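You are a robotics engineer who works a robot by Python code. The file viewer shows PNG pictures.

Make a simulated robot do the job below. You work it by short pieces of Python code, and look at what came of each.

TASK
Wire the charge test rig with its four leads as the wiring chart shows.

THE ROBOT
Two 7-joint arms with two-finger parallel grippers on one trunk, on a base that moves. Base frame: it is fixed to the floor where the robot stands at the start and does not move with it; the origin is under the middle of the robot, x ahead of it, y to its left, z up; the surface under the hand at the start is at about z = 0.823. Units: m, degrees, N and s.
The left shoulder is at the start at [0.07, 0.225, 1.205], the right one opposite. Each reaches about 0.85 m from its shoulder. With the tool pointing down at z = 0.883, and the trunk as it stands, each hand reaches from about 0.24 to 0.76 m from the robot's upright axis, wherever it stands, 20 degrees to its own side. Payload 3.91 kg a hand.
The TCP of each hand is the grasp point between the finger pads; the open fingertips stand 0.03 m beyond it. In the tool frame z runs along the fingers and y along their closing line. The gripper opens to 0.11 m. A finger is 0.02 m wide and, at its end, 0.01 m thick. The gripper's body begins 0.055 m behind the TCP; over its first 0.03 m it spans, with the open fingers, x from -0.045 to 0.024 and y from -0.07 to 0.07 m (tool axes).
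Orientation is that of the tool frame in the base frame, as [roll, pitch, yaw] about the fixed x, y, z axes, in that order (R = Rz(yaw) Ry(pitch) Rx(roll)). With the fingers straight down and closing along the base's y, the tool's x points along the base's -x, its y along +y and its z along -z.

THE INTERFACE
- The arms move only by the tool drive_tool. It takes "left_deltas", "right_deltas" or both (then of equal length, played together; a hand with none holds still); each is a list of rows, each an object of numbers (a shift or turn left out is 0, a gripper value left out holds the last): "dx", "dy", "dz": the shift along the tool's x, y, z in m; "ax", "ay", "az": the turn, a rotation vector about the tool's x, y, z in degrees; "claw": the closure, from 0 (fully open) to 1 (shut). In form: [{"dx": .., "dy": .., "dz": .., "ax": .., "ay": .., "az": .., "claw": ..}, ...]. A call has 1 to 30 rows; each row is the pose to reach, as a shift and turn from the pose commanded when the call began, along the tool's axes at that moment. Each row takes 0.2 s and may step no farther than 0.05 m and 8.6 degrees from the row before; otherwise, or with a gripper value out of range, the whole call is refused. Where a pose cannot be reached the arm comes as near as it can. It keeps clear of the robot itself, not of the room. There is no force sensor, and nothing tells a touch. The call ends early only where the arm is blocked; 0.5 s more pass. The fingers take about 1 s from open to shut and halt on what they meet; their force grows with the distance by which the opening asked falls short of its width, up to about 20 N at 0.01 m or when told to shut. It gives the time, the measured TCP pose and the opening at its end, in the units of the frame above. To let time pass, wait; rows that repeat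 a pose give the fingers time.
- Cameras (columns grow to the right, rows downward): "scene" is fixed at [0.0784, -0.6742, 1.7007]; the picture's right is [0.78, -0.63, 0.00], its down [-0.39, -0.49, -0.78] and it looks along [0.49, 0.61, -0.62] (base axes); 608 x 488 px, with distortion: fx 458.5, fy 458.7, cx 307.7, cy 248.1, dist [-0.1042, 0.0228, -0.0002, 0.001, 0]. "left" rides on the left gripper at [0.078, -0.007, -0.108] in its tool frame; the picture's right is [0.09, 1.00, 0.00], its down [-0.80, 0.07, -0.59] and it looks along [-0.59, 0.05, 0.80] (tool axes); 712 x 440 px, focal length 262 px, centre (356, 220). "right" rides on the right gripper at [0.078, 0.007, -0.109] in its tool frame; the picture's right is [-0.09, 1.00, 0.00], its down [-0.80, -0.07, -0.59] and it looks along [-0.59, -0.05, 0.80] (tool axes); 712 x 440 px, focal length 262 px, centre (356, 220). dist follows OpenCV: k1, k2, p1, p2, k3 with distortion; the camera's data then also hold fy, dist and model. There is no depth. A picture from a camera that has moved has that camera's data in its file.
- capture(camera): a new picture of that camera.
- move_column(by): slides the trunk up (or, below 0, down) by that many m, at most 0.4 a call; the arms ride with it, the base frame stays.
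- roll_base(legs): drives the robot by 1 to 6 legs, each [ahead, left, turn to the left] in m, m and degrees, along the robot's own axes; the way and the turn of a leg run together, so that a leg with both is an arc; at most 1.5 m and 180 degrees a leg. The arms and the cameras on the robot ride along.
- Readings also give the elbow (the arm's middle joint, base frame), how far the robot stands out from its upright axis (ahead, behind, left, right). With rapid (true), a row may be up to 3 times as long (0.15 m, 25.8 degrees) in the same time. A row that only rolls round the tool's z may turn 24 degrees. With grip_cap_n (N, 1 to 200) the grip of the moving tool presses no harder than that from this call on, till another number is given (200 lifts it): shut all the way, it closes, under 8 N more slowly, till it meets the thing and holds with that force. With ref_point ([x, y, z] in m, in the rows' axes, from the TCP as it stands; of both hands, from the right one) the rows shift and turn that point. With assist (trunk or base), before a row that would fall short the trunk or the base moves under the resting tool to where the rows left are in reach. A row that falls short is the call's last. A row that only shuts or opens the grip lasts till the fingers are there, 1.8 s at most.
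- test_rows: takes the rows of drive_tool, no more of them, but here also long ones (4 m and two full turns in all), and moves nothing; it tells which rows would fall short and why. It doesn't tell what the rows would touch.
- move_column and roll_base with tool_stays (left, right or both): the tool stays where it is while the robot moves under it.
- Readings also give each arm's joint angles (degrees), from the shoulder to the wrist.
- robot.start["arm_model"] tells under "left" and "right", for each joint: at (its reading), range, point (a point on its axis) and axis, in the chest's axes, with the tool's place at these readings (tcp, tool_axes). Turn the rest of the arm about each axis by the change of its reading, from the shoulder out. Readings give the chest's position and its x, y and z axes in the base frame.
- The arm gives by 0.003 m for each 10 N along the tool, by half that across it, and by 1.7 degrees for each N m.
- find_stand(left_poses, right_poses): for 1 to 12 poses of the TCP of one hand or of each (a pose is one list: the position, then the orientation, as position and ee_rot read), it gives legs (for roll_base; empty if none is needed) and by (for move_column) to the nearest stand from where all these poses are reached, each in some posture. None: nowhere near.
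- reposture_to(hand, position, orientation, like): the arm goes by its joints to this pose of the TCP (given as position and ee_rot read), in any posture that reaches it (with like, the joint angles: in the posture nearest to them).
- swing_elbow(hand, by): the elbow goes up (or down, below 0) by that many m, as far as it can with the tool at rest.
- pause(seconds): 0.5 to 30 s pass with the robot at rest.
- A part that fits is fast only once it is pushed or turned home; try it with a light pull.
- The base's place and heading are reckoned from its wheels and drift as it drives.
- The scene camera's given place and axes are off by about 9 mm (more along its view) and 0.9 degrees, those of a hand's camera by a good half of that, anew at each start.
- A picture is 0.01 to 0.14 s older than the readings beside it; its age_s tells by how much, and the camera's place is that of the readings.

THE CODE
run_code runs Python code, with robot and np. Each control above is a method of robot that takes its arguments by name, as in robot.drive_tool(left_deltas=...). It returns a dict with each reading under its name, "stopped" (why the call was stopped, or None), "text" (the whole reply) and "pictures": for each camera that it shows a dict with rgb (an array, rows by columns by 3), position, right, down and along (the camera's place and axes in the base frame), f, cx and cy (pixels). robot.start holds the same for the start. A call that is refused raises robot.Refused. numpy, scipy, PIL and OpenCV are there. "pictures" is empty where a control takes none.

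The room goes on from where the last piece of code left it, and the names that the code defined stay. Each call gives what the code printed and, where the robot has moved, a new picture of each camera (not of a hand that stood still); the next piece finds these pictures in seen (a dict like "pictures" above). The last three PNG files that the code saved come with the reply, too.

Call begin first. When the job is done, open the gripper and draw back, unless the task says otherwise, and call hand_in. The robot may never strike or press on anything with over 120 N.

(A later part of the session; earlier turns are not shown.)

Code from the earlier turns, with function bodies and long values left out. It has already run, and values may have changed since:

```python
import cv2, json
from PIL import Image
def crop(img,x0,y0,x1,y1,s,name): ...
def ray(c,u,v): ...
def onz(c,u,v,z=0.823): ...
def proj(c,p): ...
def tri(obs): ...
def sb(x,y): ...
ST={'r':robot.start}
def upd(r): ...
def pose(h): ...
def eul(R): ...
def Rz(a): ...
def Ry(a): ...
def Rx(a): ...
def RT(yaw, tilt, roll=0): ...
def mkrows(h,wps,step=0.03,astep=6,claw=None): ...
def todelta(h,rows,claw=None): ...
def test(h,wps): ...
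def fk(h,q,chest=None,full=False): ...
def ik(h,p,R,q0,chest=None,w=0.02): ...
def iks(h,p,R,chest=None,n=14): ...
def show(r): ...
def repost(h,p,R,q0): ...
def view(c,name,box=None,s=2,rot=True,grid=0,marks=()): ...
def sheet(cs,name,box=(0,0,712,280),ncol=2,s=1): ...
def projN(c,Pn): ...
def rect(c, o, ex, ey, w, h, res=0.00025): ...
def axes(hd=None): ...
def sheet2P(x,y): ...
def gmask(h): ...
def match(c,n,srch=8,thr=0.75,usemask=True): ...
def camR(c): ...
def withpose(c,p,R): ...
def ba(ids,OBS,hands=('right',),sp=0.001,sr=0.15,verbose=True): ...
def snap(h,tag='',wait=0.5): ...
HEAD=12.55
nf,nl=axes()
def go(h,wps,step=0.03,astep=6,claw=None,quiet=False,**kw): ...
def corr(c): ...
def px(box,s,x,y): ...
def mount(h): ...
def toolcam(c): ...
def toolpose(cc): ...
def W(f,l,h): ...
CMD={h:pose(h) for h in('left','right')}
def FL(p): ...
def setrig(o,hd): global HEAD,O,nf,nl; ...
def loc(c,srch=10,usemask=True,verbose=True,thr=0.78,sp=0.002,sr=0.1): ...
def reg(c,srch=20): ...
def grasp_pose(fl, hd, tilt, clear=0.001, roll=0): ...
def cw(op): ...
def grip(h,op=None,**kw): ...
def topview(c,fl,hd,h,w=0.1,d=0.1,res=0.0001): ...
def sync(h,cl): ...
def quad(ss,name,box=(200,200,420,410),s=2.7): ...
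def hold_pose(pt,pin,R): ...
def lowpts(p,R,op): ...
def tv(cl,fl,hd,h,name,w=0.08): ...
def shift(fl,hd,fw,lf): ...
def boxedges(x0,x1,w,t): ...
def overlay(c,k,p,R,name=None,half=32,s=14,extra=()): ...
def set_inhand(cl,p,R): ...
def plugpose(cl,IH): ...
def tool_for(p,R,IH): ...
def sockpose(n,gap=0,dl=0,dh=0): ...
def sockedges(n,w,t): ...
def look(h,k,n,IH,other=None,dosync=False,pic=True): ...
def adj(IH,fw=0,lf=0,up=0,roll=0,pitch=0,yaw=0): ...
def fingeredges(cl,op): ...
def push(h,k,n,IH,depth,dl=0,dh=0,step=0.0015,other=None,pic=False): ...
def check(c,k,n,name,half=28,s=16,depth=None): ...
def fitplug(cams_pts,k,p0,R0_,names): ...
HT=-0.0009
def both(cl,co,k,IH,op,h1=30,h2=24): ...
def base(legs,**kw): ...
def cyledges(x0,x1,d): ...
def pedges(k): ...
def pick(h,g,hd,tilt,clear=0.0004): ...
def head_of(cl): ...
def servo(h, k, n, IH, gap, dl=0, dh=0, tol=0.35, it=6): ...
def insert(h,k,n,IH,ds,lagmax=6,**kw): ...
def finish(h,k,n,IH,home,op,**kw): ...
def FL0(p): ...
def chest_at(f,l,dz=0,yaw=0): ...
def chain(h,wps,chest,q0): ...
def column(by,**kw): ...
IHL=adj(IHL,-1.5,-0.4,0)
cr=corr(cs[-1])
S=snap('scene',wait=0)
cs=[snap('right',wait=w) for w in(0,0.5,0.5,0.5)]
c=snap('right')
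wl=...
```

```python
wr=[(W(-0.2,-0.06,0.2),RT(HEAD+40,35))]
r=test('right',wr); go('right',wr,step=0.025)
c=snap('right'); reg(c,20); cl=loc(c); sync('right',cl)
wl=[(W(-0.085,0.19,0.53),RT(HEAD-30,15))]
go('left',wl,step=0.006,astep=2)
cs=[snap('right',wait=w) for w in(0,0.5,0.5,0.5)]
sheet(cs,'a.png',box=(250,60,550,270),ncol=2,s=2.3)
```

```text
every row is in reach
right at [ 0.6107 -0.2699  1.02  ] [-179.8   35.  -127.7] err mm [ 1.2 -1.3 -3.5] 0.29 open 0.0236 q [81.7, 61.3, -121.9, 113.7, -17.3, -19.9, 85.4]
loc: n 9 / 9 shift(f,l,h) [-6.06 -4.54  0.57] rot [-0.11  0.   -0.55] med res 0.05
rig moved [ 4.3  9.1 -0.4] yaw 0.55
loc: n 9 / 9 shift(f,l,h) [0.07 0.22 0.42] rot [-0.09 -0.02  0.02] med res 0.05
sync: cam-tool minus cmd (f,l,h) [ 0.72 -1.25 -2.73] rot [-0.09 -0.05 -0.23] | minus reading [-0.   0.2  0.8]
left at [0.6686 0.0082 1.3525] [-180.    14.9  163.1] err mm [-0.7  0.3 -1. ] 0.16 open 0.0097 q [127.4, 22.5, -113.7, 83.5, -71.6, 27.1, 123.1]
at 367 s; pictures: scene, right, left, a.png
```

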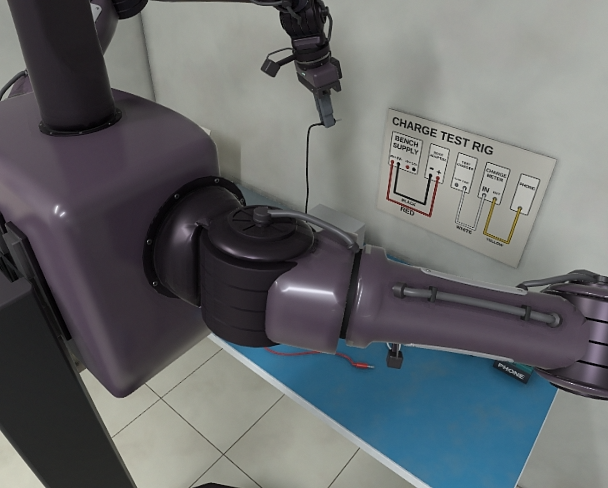

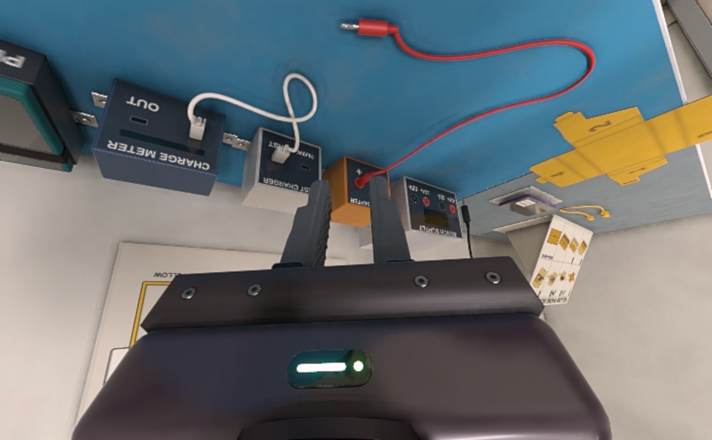

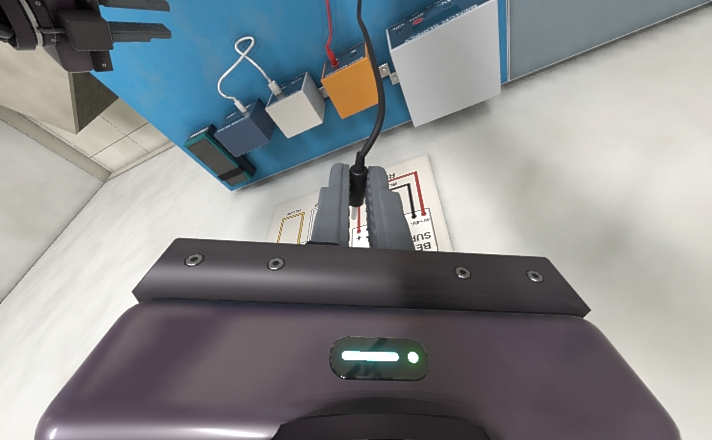

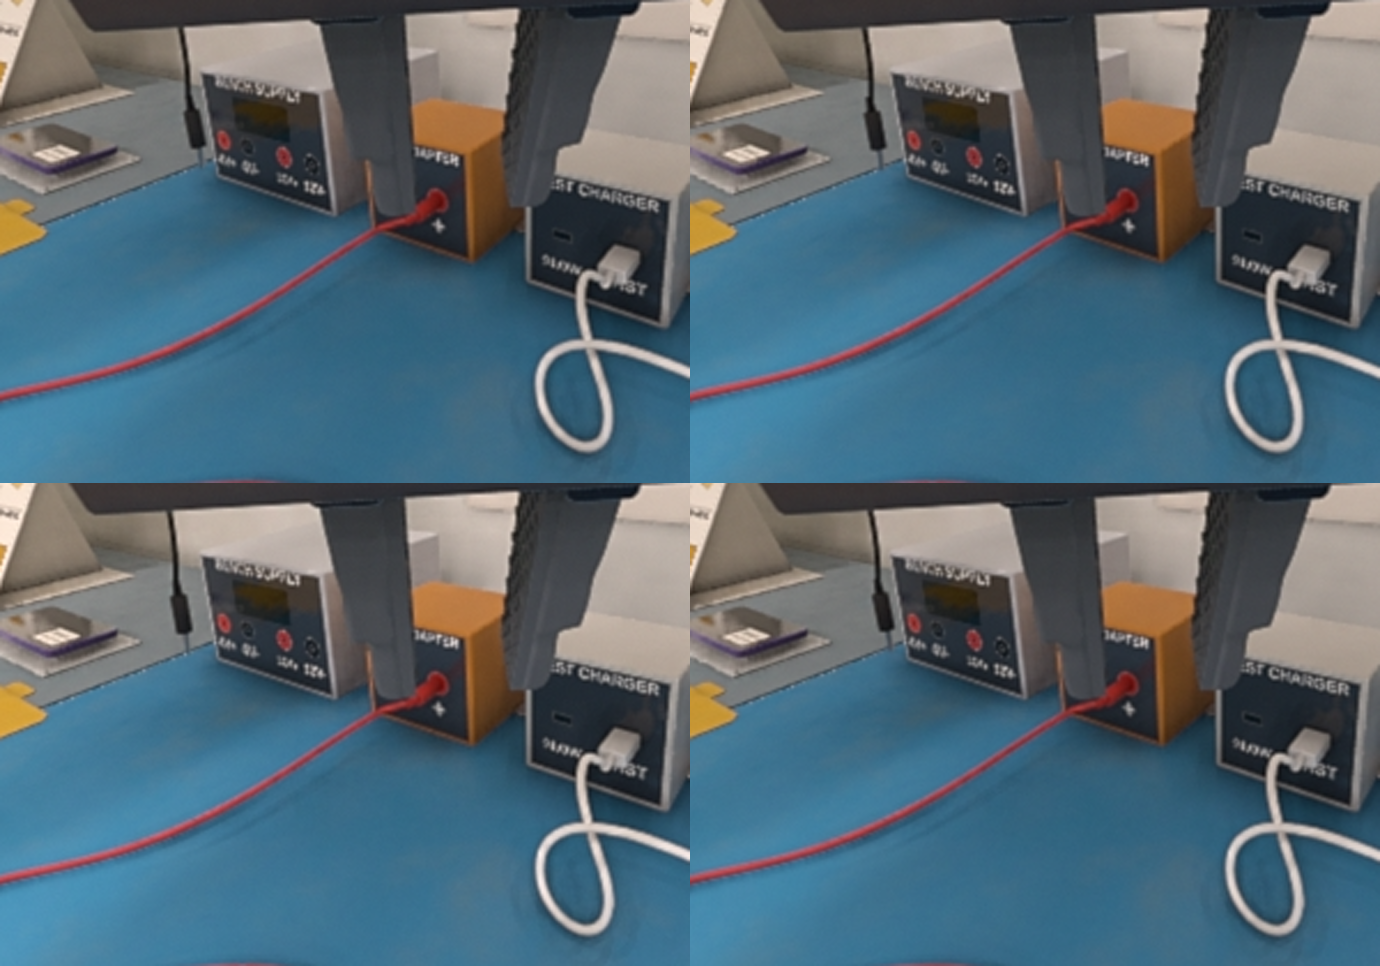

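```python
go('left',[(W(-0.085,0.19,0.475),RT(HEAD-30,15)),(W(-0.11,0.19,0.455),RT(HEAD-30,15))],step=0.006)
c1=snap('right')
go('left',[(W(-0.17,0.195,0.39),RT(HEAD-30,15))],step=0.006)
c2=snap('right')
sheet([c1,c2],'a.png',box=(360,90,600,260),ncol=2,s=3)
```

```text
left at [0.6424 0.0025 1.2773] [-180.    15.1  163.2] err mm [-2.6  0.2 -1.2] 0.25 open 0.0097 q [122.6, 27.0, -115.8, 95.2, -64.7, 18.3, 130.2]
left at [ 0.5846 -0.0055  1.2123] [-180.    15.   163.1] err mm [-0.8  0.8 -1.2] 0.12 open 0.0097 q [118.1, 33.1, -117.2, 110.4, -60.8, 6.9, 137.5]
at 376 s; pictures: scene, left, a.png
```

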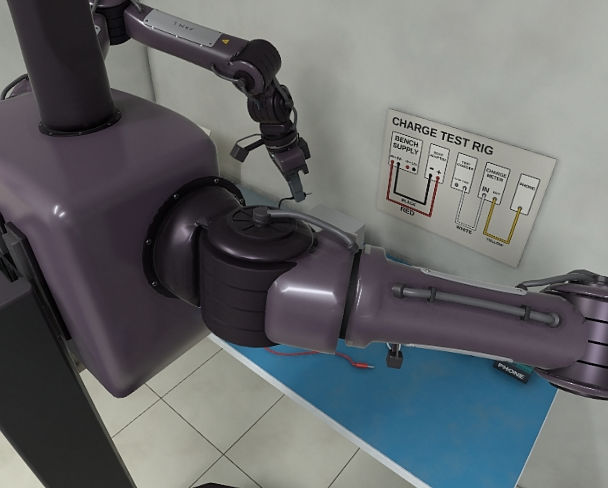

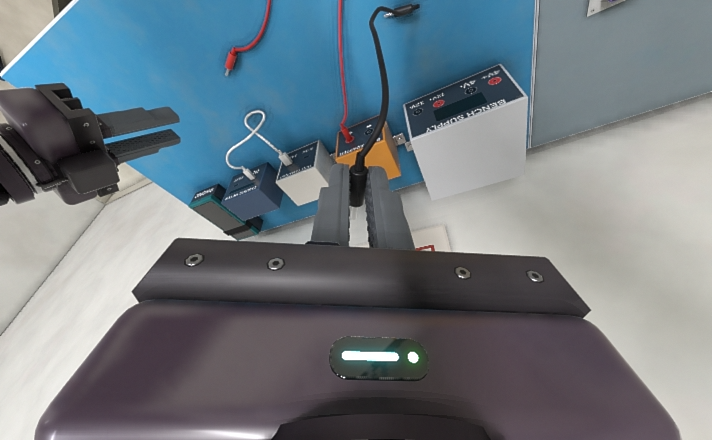

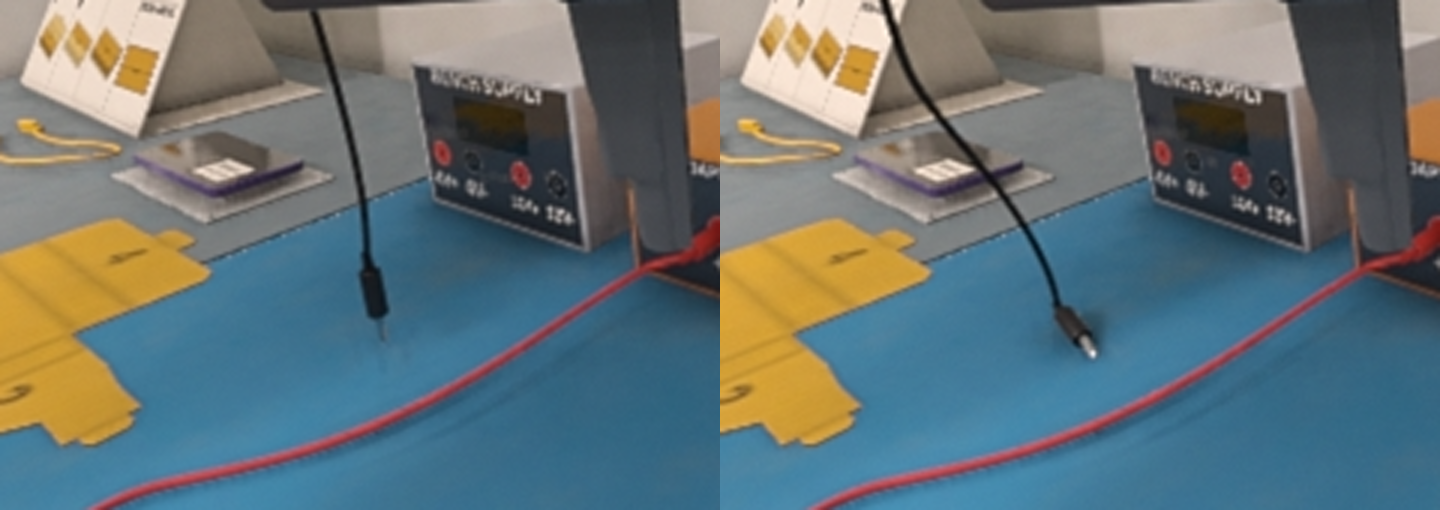

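```python
def bigtop(cl,name,f0=-0.36,f1=0.02,l0=-0.1,l1=0.5,h=0.004,res=0.0005):
    im=rect(cl,W((f0+f1)/2,(l0+l1)/2,h),-nl,-nf,l1-l0,f1-f0,res)[0]
    for f in np.arange(np.ceil(f0/0.05)*0.05,f1,0.05):
        y=int(round((f1-f)/res)); cv2.line(im,(0,y),(im.shape[1],y),(200,200,200),1); cv2.putText(im,'%.2f'%f,(2,y-3),0,0.45,(255,255,0),1)
    for l in np.arange(np.ceil(l0/0.05)*0.05,l1,0.05):
        x=int(round((l1-l)/res)); cv2.line(im,(x,0),(x,im.shape[0]),(200,200,200),1); cv2.putText(im,'%.2f'%l,(x+2,im.shape[0]-5),0,0.45,(255,255,0),1)
    Image.fromarray(im).save(name)
bigtop(loc(c2),'a.png'); c=snap('left',wait=0); view(c,'b.png',(330,0,450,60),8,grid=10)
```

```text
loc: n 9 / 9 shift(f,l,h) [ 0.89  0.74 -0.26] rot [0.03 0.01 0.01] med res 0.04
at 378 s; pictures: a.png, b.png
```

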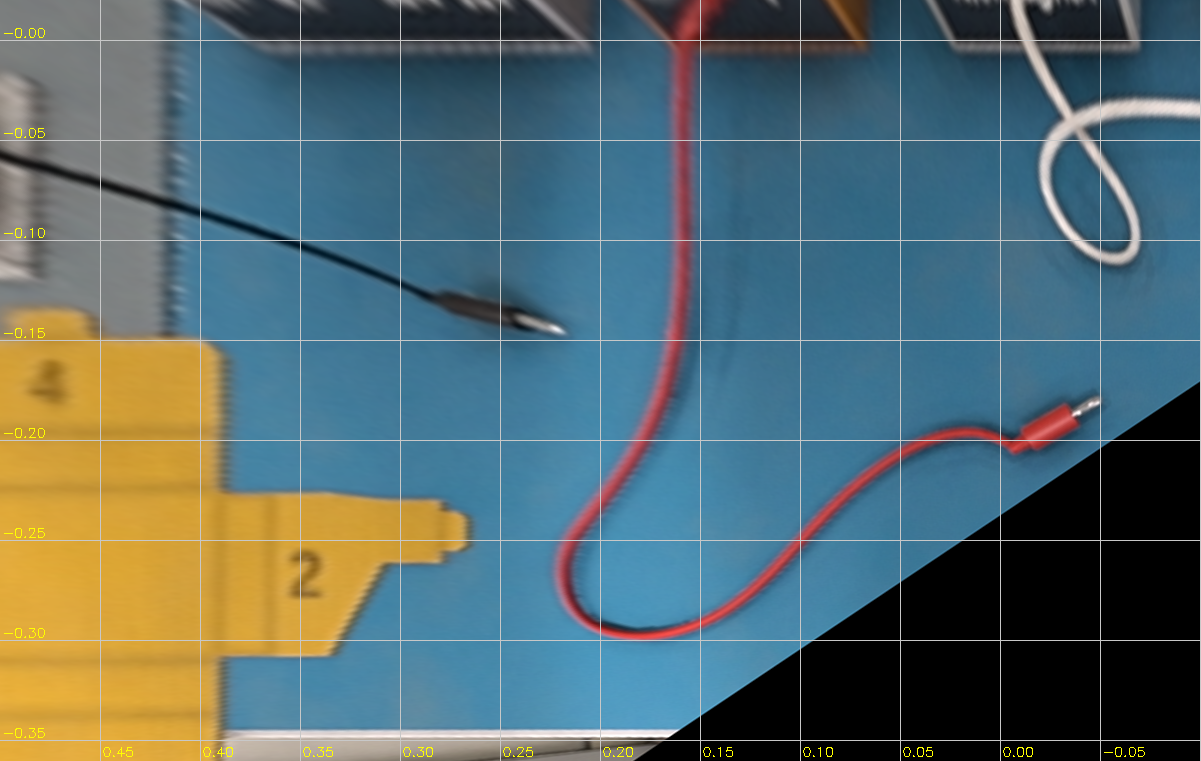

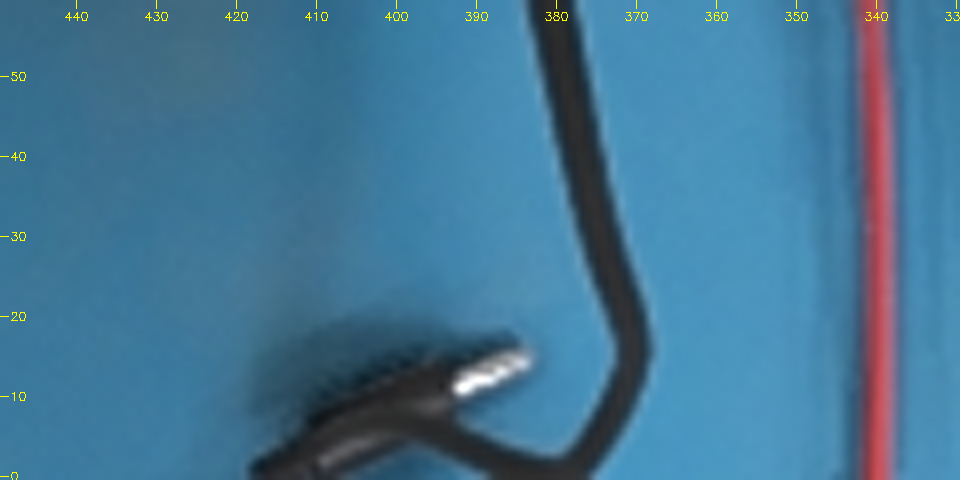

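```python
go('left',[(W(-0.19,0.19,0.31),RT(HEAD-25,15))],step=0.008)
column(-0.17,tool_stays='both')
wl=[(W(-0.19,0.17,0.22),RT(HEAD-15,12)),tool_for(*sockpose('ad-',0.05,0.0,0.06),IHL),tool_for(*sockpose('ad-',0.05,0.0,0.015),IHL)]
r=test('left',wl+[tool_for(*sockpose('ad-',-0.025),IHL)])
print(ST['r']['left_joint angles'],ST['r']['right_joint angles'])
for l in(0.1,0.0,-0.05): print(l,chain('left',wl+[tool_for(*sockpose('ad-',-0.025),IHL)],chest_at(-0.665,l,0.06),ST['r']['left_joint angles']))
```

```text
left at [ 0.5643 -0.0146  1.1341] [-179.7   15.2  167.7] err mm [-2.7  1.1  0.6] 0.5 open 0.0097 q [109.3, 31.1, -121.0, 112.1, -55.6, -4.5, 143.6]
stopped None [0.1258, -0.2051, 1.2635] [-0.757, 0.183]
every row is in reach
[127.8, 33.8, -110.0, 112.8, -69.9, 17.1, 145.2] [103.7, 70.8, -110.3, 129.2, -47.6, -11.4, 104.0]
0.1 [([116, 27, -113, 109, -67, 7, 157], 0, 15), ([95, 11, -108, 71, -70, 1, 151], 0, 14), ([86, 11, -104, 67, -70, -6, 147], 0, 14), ([79, -5, -91, 25, -71, -9, 119], 0, 13)]
0.0 [([117, 45, -116, 115, -69, 5, 144], 0, 15), ([96, 27, -110, 81, -68, 0, 145], 0, 16), ([88, 27, -105, 77, -68, -6, 140], 0, 16), ([82, 13, -99, 45, -68, -3, 123], 0, 16)]
-0.05 [([118, 54, -117, 115, -71, 5, 135], 0, 13), ([97, 34, -110, 83, -68, 0, 139], 0, 16), ([88, 34, -105, 79, -67, -6, 135], 0, 17), ([82, 20, -100, 49, -67, -2, 120], 0, 17)]
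at 384 s; pictures: scene, left
```

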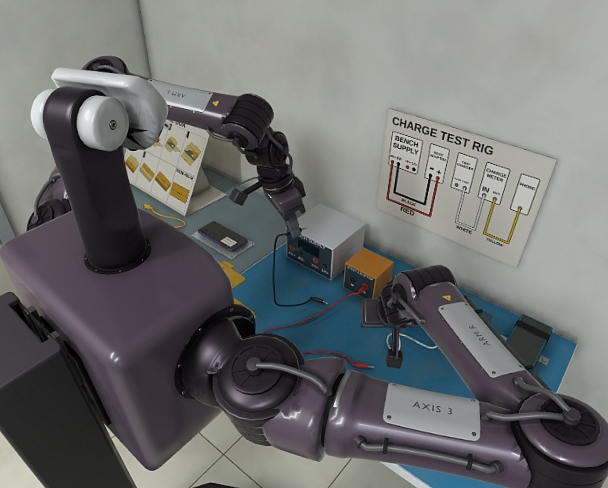

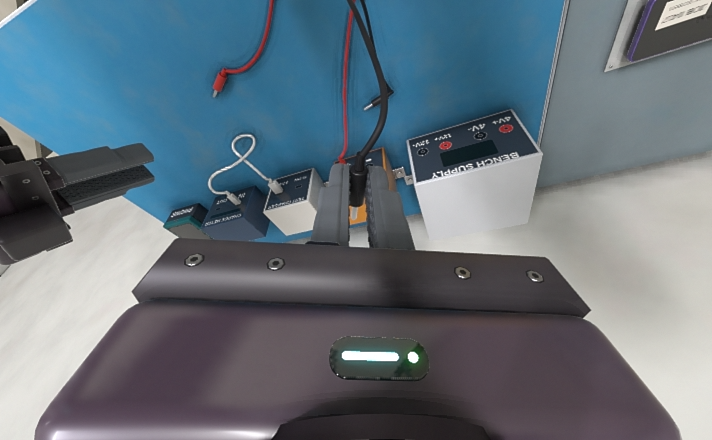

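```python
base([[0.0,-0.06,0]],tool_stays='both')
column(-0.05,tool_stays='both')
c=snap('right'); reg(c,12); sync('right',loc(c))
wl=[(W(-0.19,0.18,0.22),RT(HEAD-15,12)),tool_for(*sockpose('ad-',0.06,0.02,0.06),IHL),tool_for(*sockpose('ad-',0.05,0.01,0.015),IHL)]
r=test('left',wl+[tool_for(*sockpose('ad-',-0.025),IHL)])
go('left',wl,step=0.008,astep=3)
c=snap('right'); bigtop(loc(c),'a.png'); view(c,'b.png',(300,60,620,270),3.5)
```

```text
stopped None [0.1359, -0.2617, 12.5] base f,l [-0.6654  0.047 ]
stopped None [0.1392, -0.2635, 1.2141] [-0.708, 0.232]
loc: n 10 / 10 shift(f,l,h) [ 2.28  0.56 -0.12] rot [0.04 0.1  0.02] med res 0.05
rig moved [-1.7 -1.3  0.6] yaw -0.02
loc: n 10 / 10 shift(f,l,h) [ 0.03 -0.17 -0.45] rot [ 0.05  0.03 -0.  ] med res 0.05
sync: cam-tool minus cmd (f,l,h) [-1.53 -2.48 -1.22] rot [ 0.01  0.1  -0.03] | minus reading [-1.  -2.7 -0.8]
every row is in reach
left at [ 0.6763 -0.0342  0.9067] [ 179.8    9.8 -167.1] err mm [ 0.6 -0.7 -2. ] 0.28 open 0.0097 q [105.0, 19.0, -122.0, 82.1, -60.6, 8.6, 154.4]
loc: n 7 / 7 shift(f,l,h) [-1.24 -0.51  0.27] rot [-0.03  0.02  0.01] med res 0.04
at 397 s; pictures: scene, left, a.png, b.png
```

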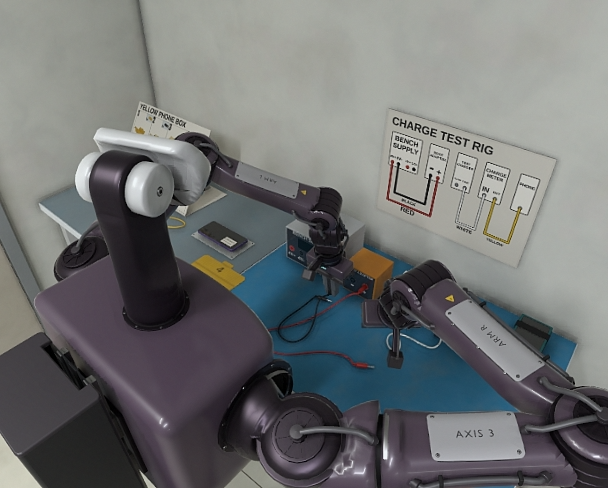

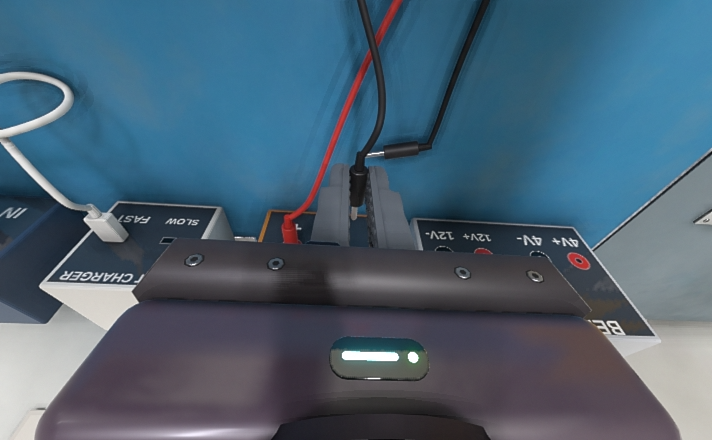

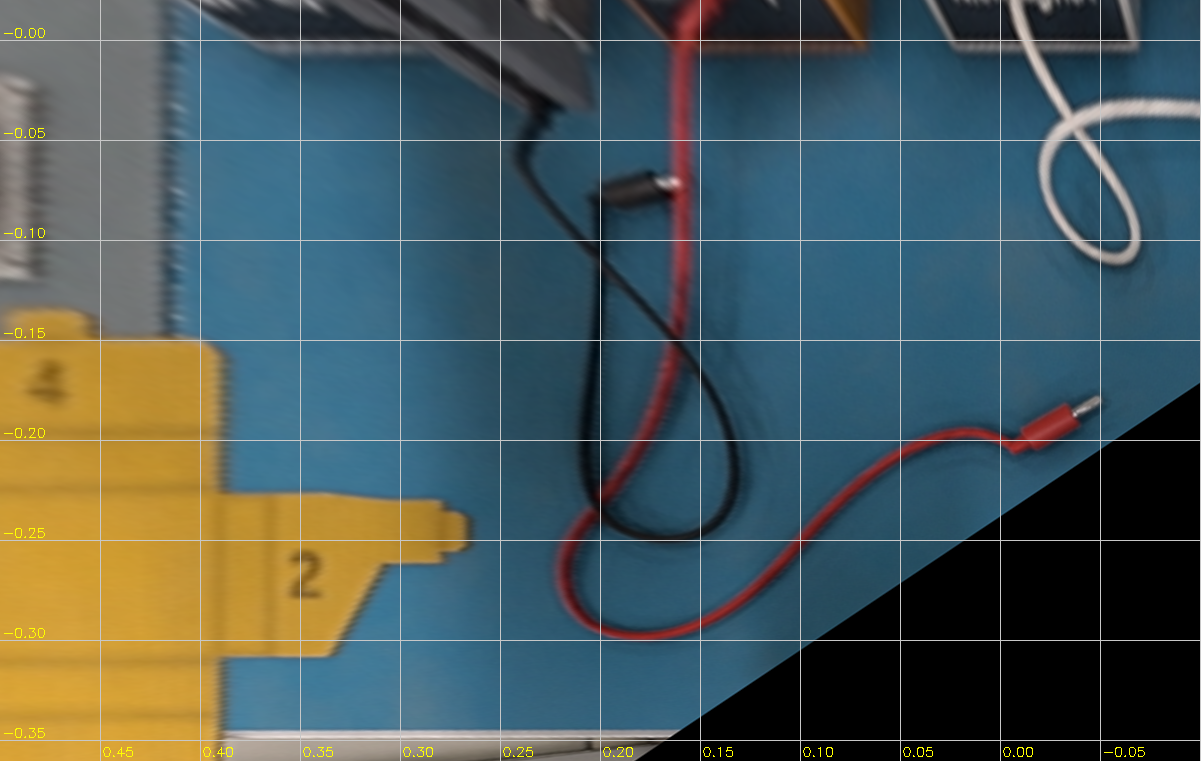

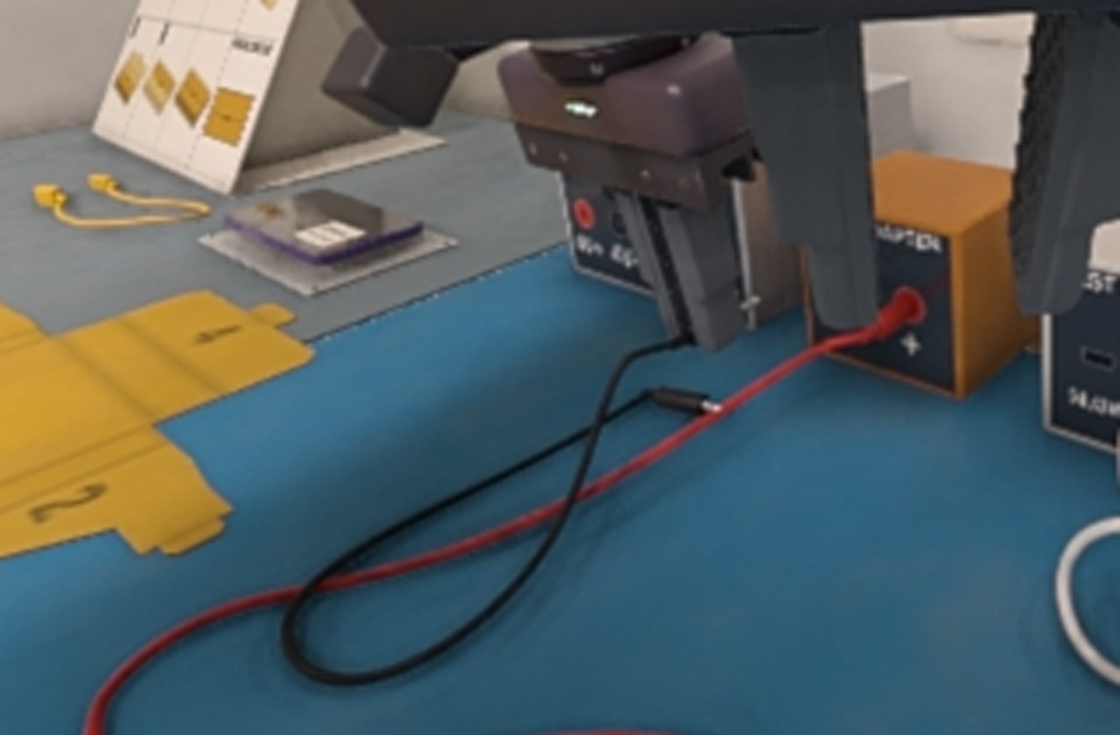

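```python
wr=[(W(-0.13,-0.04,0.17),RT(HEAD+70,42)),(W(-0.085,0.01,0.125),RT(HEAD+84,45))]
r=test('right',wr)
if 'every row' in r['text']: go('right',wr,step=0.015,claw=0)
cl,co=look('left','B','ad-',IHL,'right'); both(cl,co,'B',IHL,0.0097,h1=44,h2=26)
```

```text
every row is in reach
right at [ 0.7093 -0.1675  0.9467] [-179.8   45.   -83.2] err mm [ 1.2  1.3 -1.8] 0.33 open 0.1099 q [93.3, 35.5, -109.0, 83.7, -32.7, 27.6, 66.0]
loc: n 8 / 8 shift(f,l,h) [-0.14 -1.09 -1.99] rot [-0.06  0.01 -0.07] med res 0.06
tip rel socket (f,l,h) mm [-50.88   9.36  12.58] rot [0.18 0.31 0.05] | tool-cmd [-0.74 -0.75 -2.23] n 8
loc: n 5 / 5 shift(f,l,h) [-1.16 -3.03 -1.03] rot [ 0.08 -0.05 -0.07] med res 0.05
at 401 s; pictures: scene, right, a.png, b.png
```

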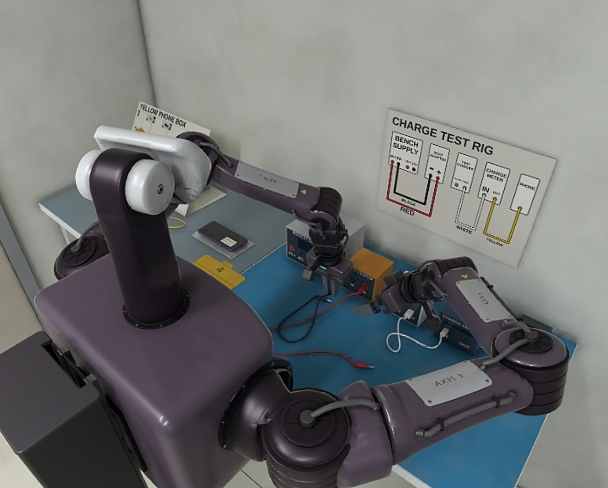

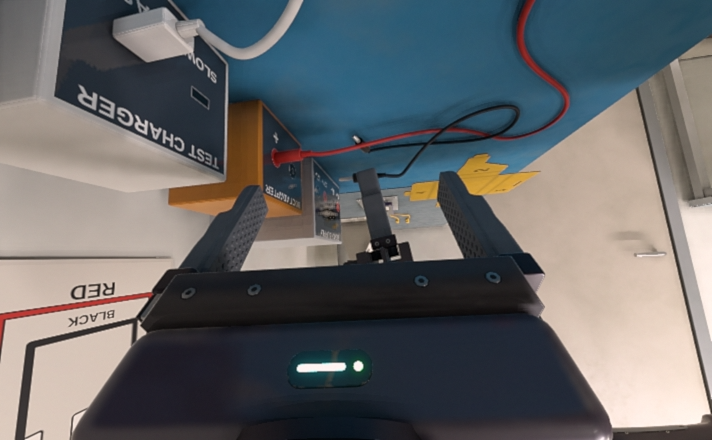

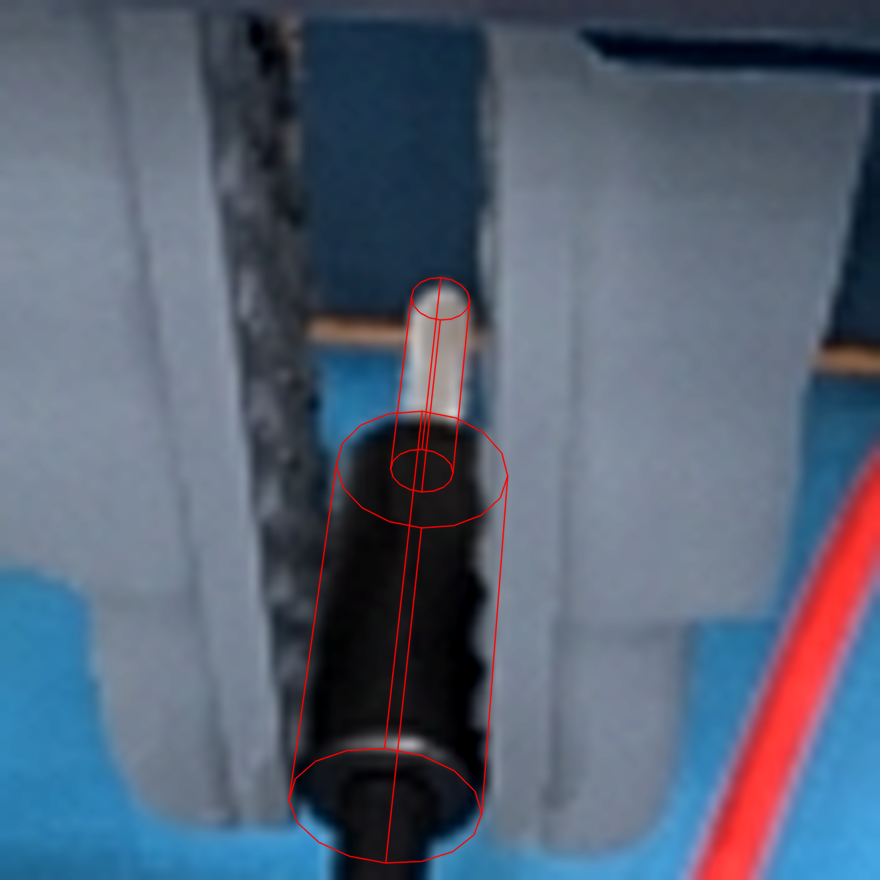

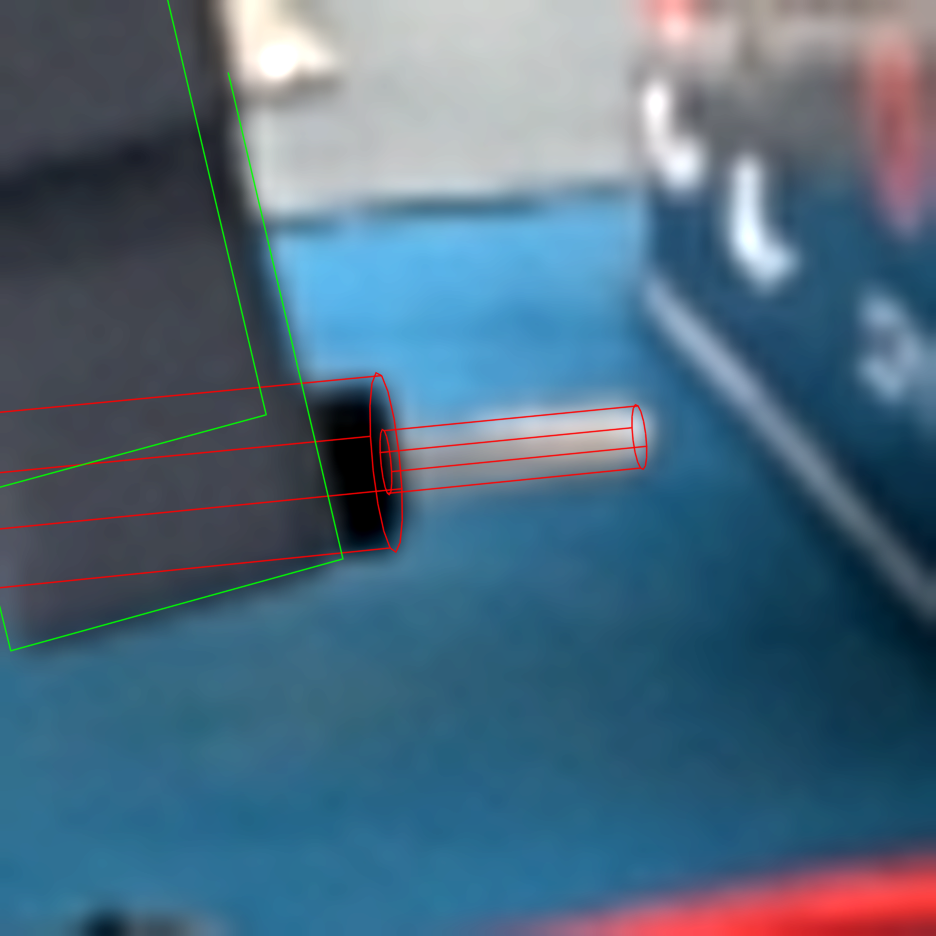

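```python
IHL=adj(IHL,0.5,-0.15,-0.2,0,0.7,0)
CMD['left']=toolpose(cl)
go('left',[tool_for(*sockpose('ad-',0.012,0.006,0.008),IHL),tool_for(*sockpose('ad-',0.005),IHL)],step=0.005)
cl=servo('left','B','ad-',IHL,0.002)
cl,co=look('left','B','ad-',IHL,'right')
import shutil; shutil.copy('a.png','c.png')
cl=insert('left','B','ad-',IHL,[1.5,3.5,6,9,12,15,18,20,22],lagmax=6.8)
cl,co=look('left','B','ad-',IHL,'right')
```

```text
left at [ 0.7225 -0.0334  0.8944] [-180.    10.9 -167. ] err mm [ 1.5 -0.2  1. ] 0.21 open 0.0097 q [99.3, 13.2, -119.7, 67.3, -61.2, 9.4, 147.4]
tip rel socket (f,l,h) mm [-4.84 -1.31  0.6 ] rot [ 0.08 -0.26  0.09] | tool-cmd [ 0.04 -1.4   0.44] n 13
tip rel socket (f,l,h) mm [-1.91 -0.01 -0.37] rot [-0.2   0.26  0.1 ] | tool-cmd [ 0.21  0.02 -0.2 ] n 12
tip rel socket (f,l,h) mm [-1.96 -0.05 -0.36] rot [-0.2   0.26  0.09] | tool-cmd [ 0.16 -0.01 -0.19] n 12
tip rel socket (f,l,h) mm [-2.54  0.37 -0.01] rot [ 0.13 -0.12  0.09] | tool-cmd [-0.59  0.25 -0.08] n 12
tip rel socket (f,l,h) mm [-1.9   0.5  -0.94] rot [ 0.13 -0.13  0.08] | tool-cmd [ 0.04  0.39 -1.03] n 12
tip rel socket (f,l,h) mm [-2.32  0.58  0.52] rot [ 0.13 -0.11  0.08] | tool-cmd [-0.37  0.46  0.46] n 12
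loc: n 12 / 12 shift(f,l,h) [-0.26 -1.5   0.33] rot [ 0.13  0.   -0.04] med res 0.06
tip rel socket (f,l,h) mm [-2.36  0.6   0.45] rot [ 0.13 -0.11  0.08] | tool-cmd [-0.23  0.25  0.16] n 12
loc: n 4 / 4 shift(f,l,h) [-1.41 -2.89 -1.  ] rot [ 0.03 -0.17 -0.11] med res 0.09
cmd depth 1.5: tip rel socket (f,l,h) mm [ 2.33 -0.27 -0.04] rot [ 0.16 -0.05 -0.41] | tool-cmd [ 0.81 -0.09 -0.07] n 12
cmd depth 3.5: tip rel socket (f,l,h) mm [3.53 0.12 0.08] rot [ 0.13  0.23 -0.45] | tool-cmd [0.14 0.35 0.24] n 12
cmd depth 6.0: tip rel socket (f,l,h) mm [ 5.5   0.08 -0.02] rot [-0.17  0.26 -0.3 ] | tool-cmd [-0.37  0.35  0.15] n 12
cmd depth 9.0: tip rel socket (f,l,h) mm [9.3  0.07 0.05] rot [-0.19  0.34 -0.28] | tool-cmd [0.46 0.34 0.27] n 12
cmd depth 12.0: tip rel socket (f,l,h) mm [10.17  0.05  0.  ] rot [-0.14  0.37 -0.32] | tool-cmd [-1.65  0.32  0.24] n 12
cmd depth 15.0: tip rel socket (f,l,h) mm [11.49  0.02 -0.02] rot [-0.09  0.65 -0.28] | tool-cmd [-3.2   0.25  0.4 ] n 12
cmd depth 18.0: tip rel socket (f,l,h) mm [14.56 -0.02  0.01] rot [-0.11  0.6  -0.25] | tool-cmd [-3.15  0.19  0.39] n 12
cmd depth 20.0: tip rel socket (f,l,h) mm [16.18 -0.03 -0.  ] rot [-0.11  0.69 -0.25] | tool-cmd [-3.49  0.18  0.44] n 12
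cmd depth 22.0: tip rel socket (f,l,h) mm [16.22 -0.08 -0.05] rot [-0.1   1.01 -0.3 ] | tool-cmd [-5.3   0.16  0.6 ] n 12
loc: n 12 / 12 shift(f,l,h) [-0.49 -0.28 -1.05] rot [ 0.03  0.01 -0.03] med res 0.08
tip rel socket (f,l,h) mm [16.22 -0.08 -0.05] rot [-0.1   1.02 -0.3 ] | tool-cmd [-5.29  0.16  0.6 ] n 12
loc: n 4 / 4 shift(f,l,h) [-1.69 -1.9   0.24] rot [ 0.07 -0.09 -0.05] med res 0.07
at 421 s; pictures: scene, left, c.png, a.png, b.png
```

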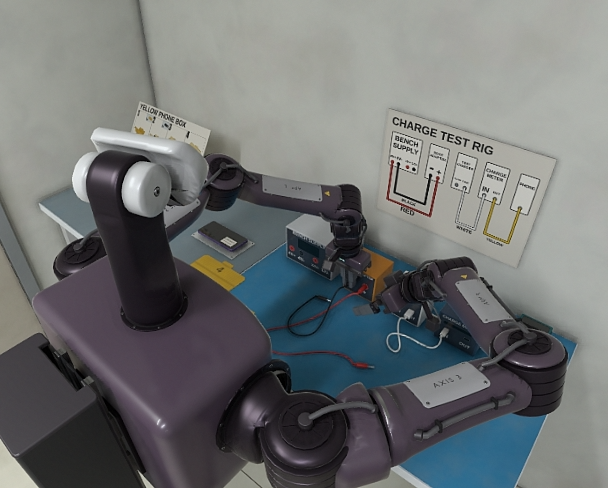

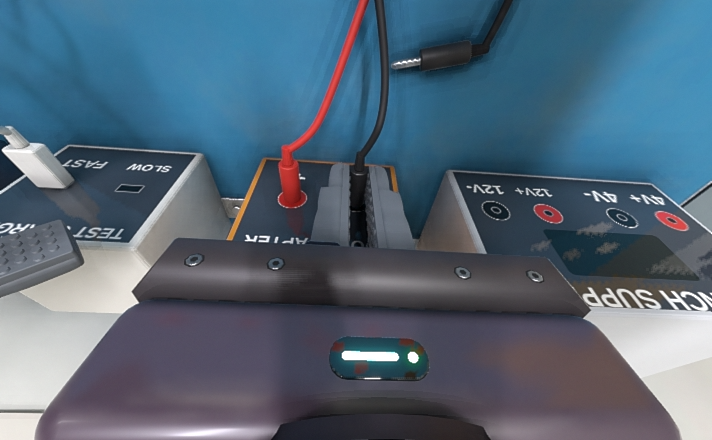

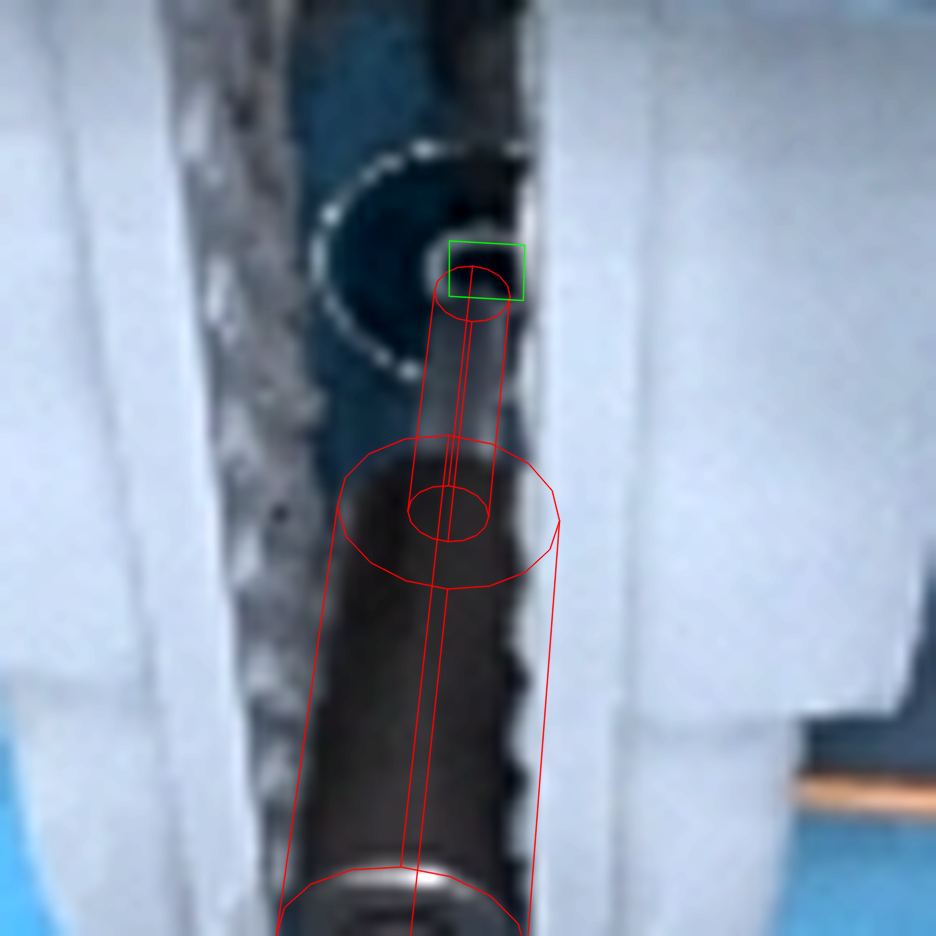

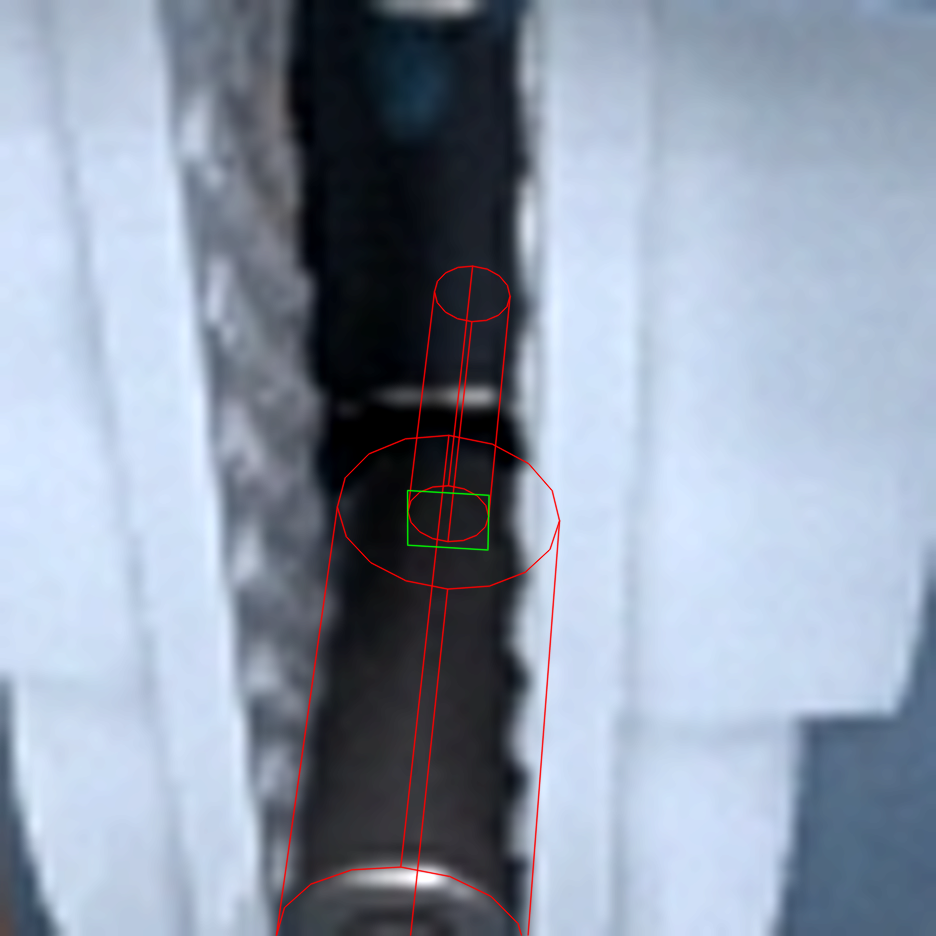

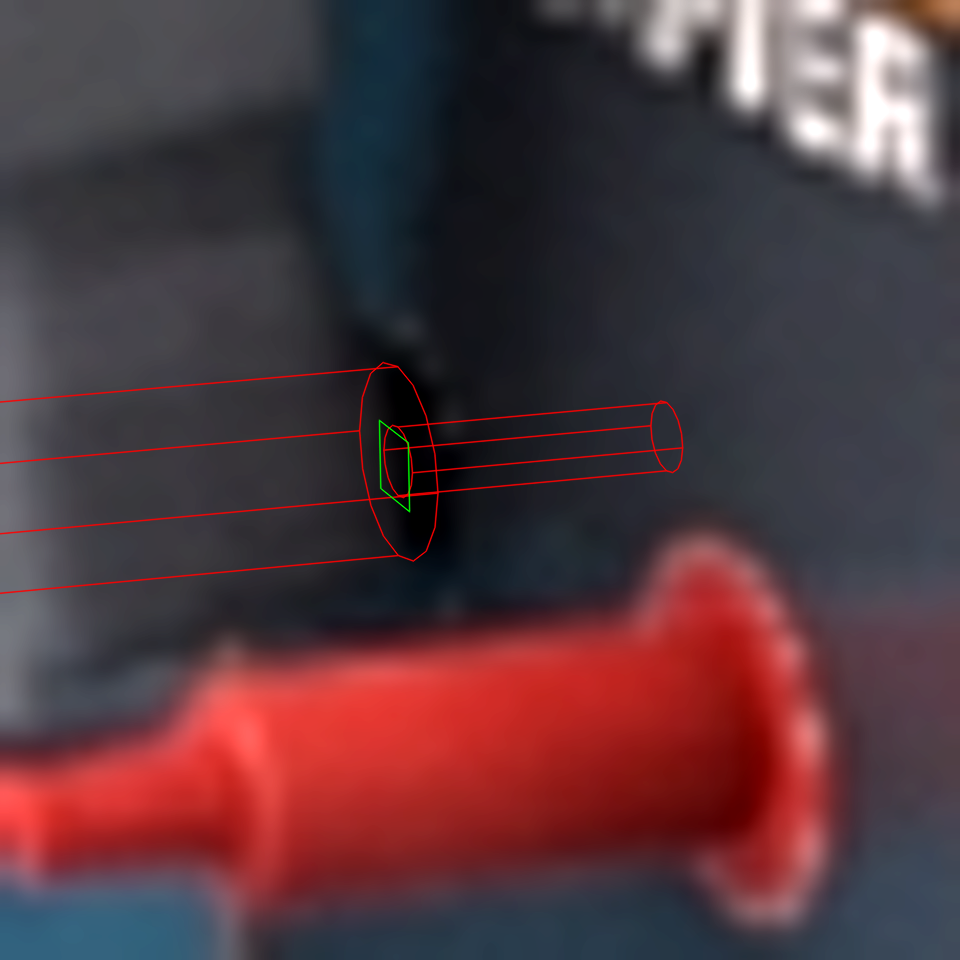

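```python
finish('left','B','ad-',IHL,15.5,0.022)
go('right',[(W(-0.10,-0.03,0.15),RT(HEAD+80,45))],step=0.015)
c=snap('left'); cl=loc(c,usemask=False); sync('left',cl)
check(c,'B','ad-','b.png',half=32,s=11,depth=0.016)
bigtop(cl,'a.png',f0=-0.15,f1=0.01,l0=0.08,l1=0.28,h=HT+0.0055,res=0.0002)
```

```text
cmd depth 23.0: tip rel socket (f,l,h) mm [16.27 -0.1  -0.11] rot [-0.01  1.12 -0.26] | tool-cmd [-6.2   0.07  0.61] n 12
cmd depth 15.8: tip rel socket (f,l,h) mm [16.24 -0.07  0.03] rot [-0.1   0.33 -0.21] | tool-cmd [0.6  0.12 0.24] n 12
cmd depth 14.0: tip rel socket (f,l,h) mm [16.2  -0.04  0.08] rot [-0.24 -0.04 -0.3 ] | tool-cmd [2.18 0.26 0.05] n 12
cmd depth 21.0: tip rel socket (f,l,h) mm [16.24 -0.09 -0.04] rot [-0.14  0.76 -0.33] | tool-cmd [-4.4   0.19  0.45] n 12
cmd depth 16.0: tip rel socket (f,l,h) mm [16.23 -0.07  0.05] rot [-0.07  0.23 -0.2 ] | tool-cmd [0.34 0.09 0.19] n 12
left opening 0.0212 None
left at [ 0.7319 -0.0306  0.9636] [-179.8   10.5 -167.4] err mm [0.2 0.1 0.2] 0.48 open 0.0212 q [105.4, 13.4, -116.9, 65.9, -67.7, 14.5, 144.5]
right at [ 0.7021 -0.2096  0.9739] [179.9  45.2 -86.9] err mm [-0.3  1.5  0.4] 0.3 open 0.1099 q [97.5, 44.7, -109.6, 92.6, -34.0, 26.1, 68.7]
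loc: n 14 / 14 shift(f,l,h) [-1.57 -1.16 -0.62] rot [0.09 0.02 0.07] med res 0.05
sync: cam-tool minus cmd (f,l,h) [-0.58  0.63  0.13] rot [-0.09  0.29 -0.2 ] | minus reading [-1.4 -0.7 -0.4]
loc: n 14 / 14 shift(f,l,h) [-1.57 -1.16 -0.62] rot [0.09 0.02 0.07] med res 0.05
at 434 s; pictures: scene, right, left, b.png, a.png
```

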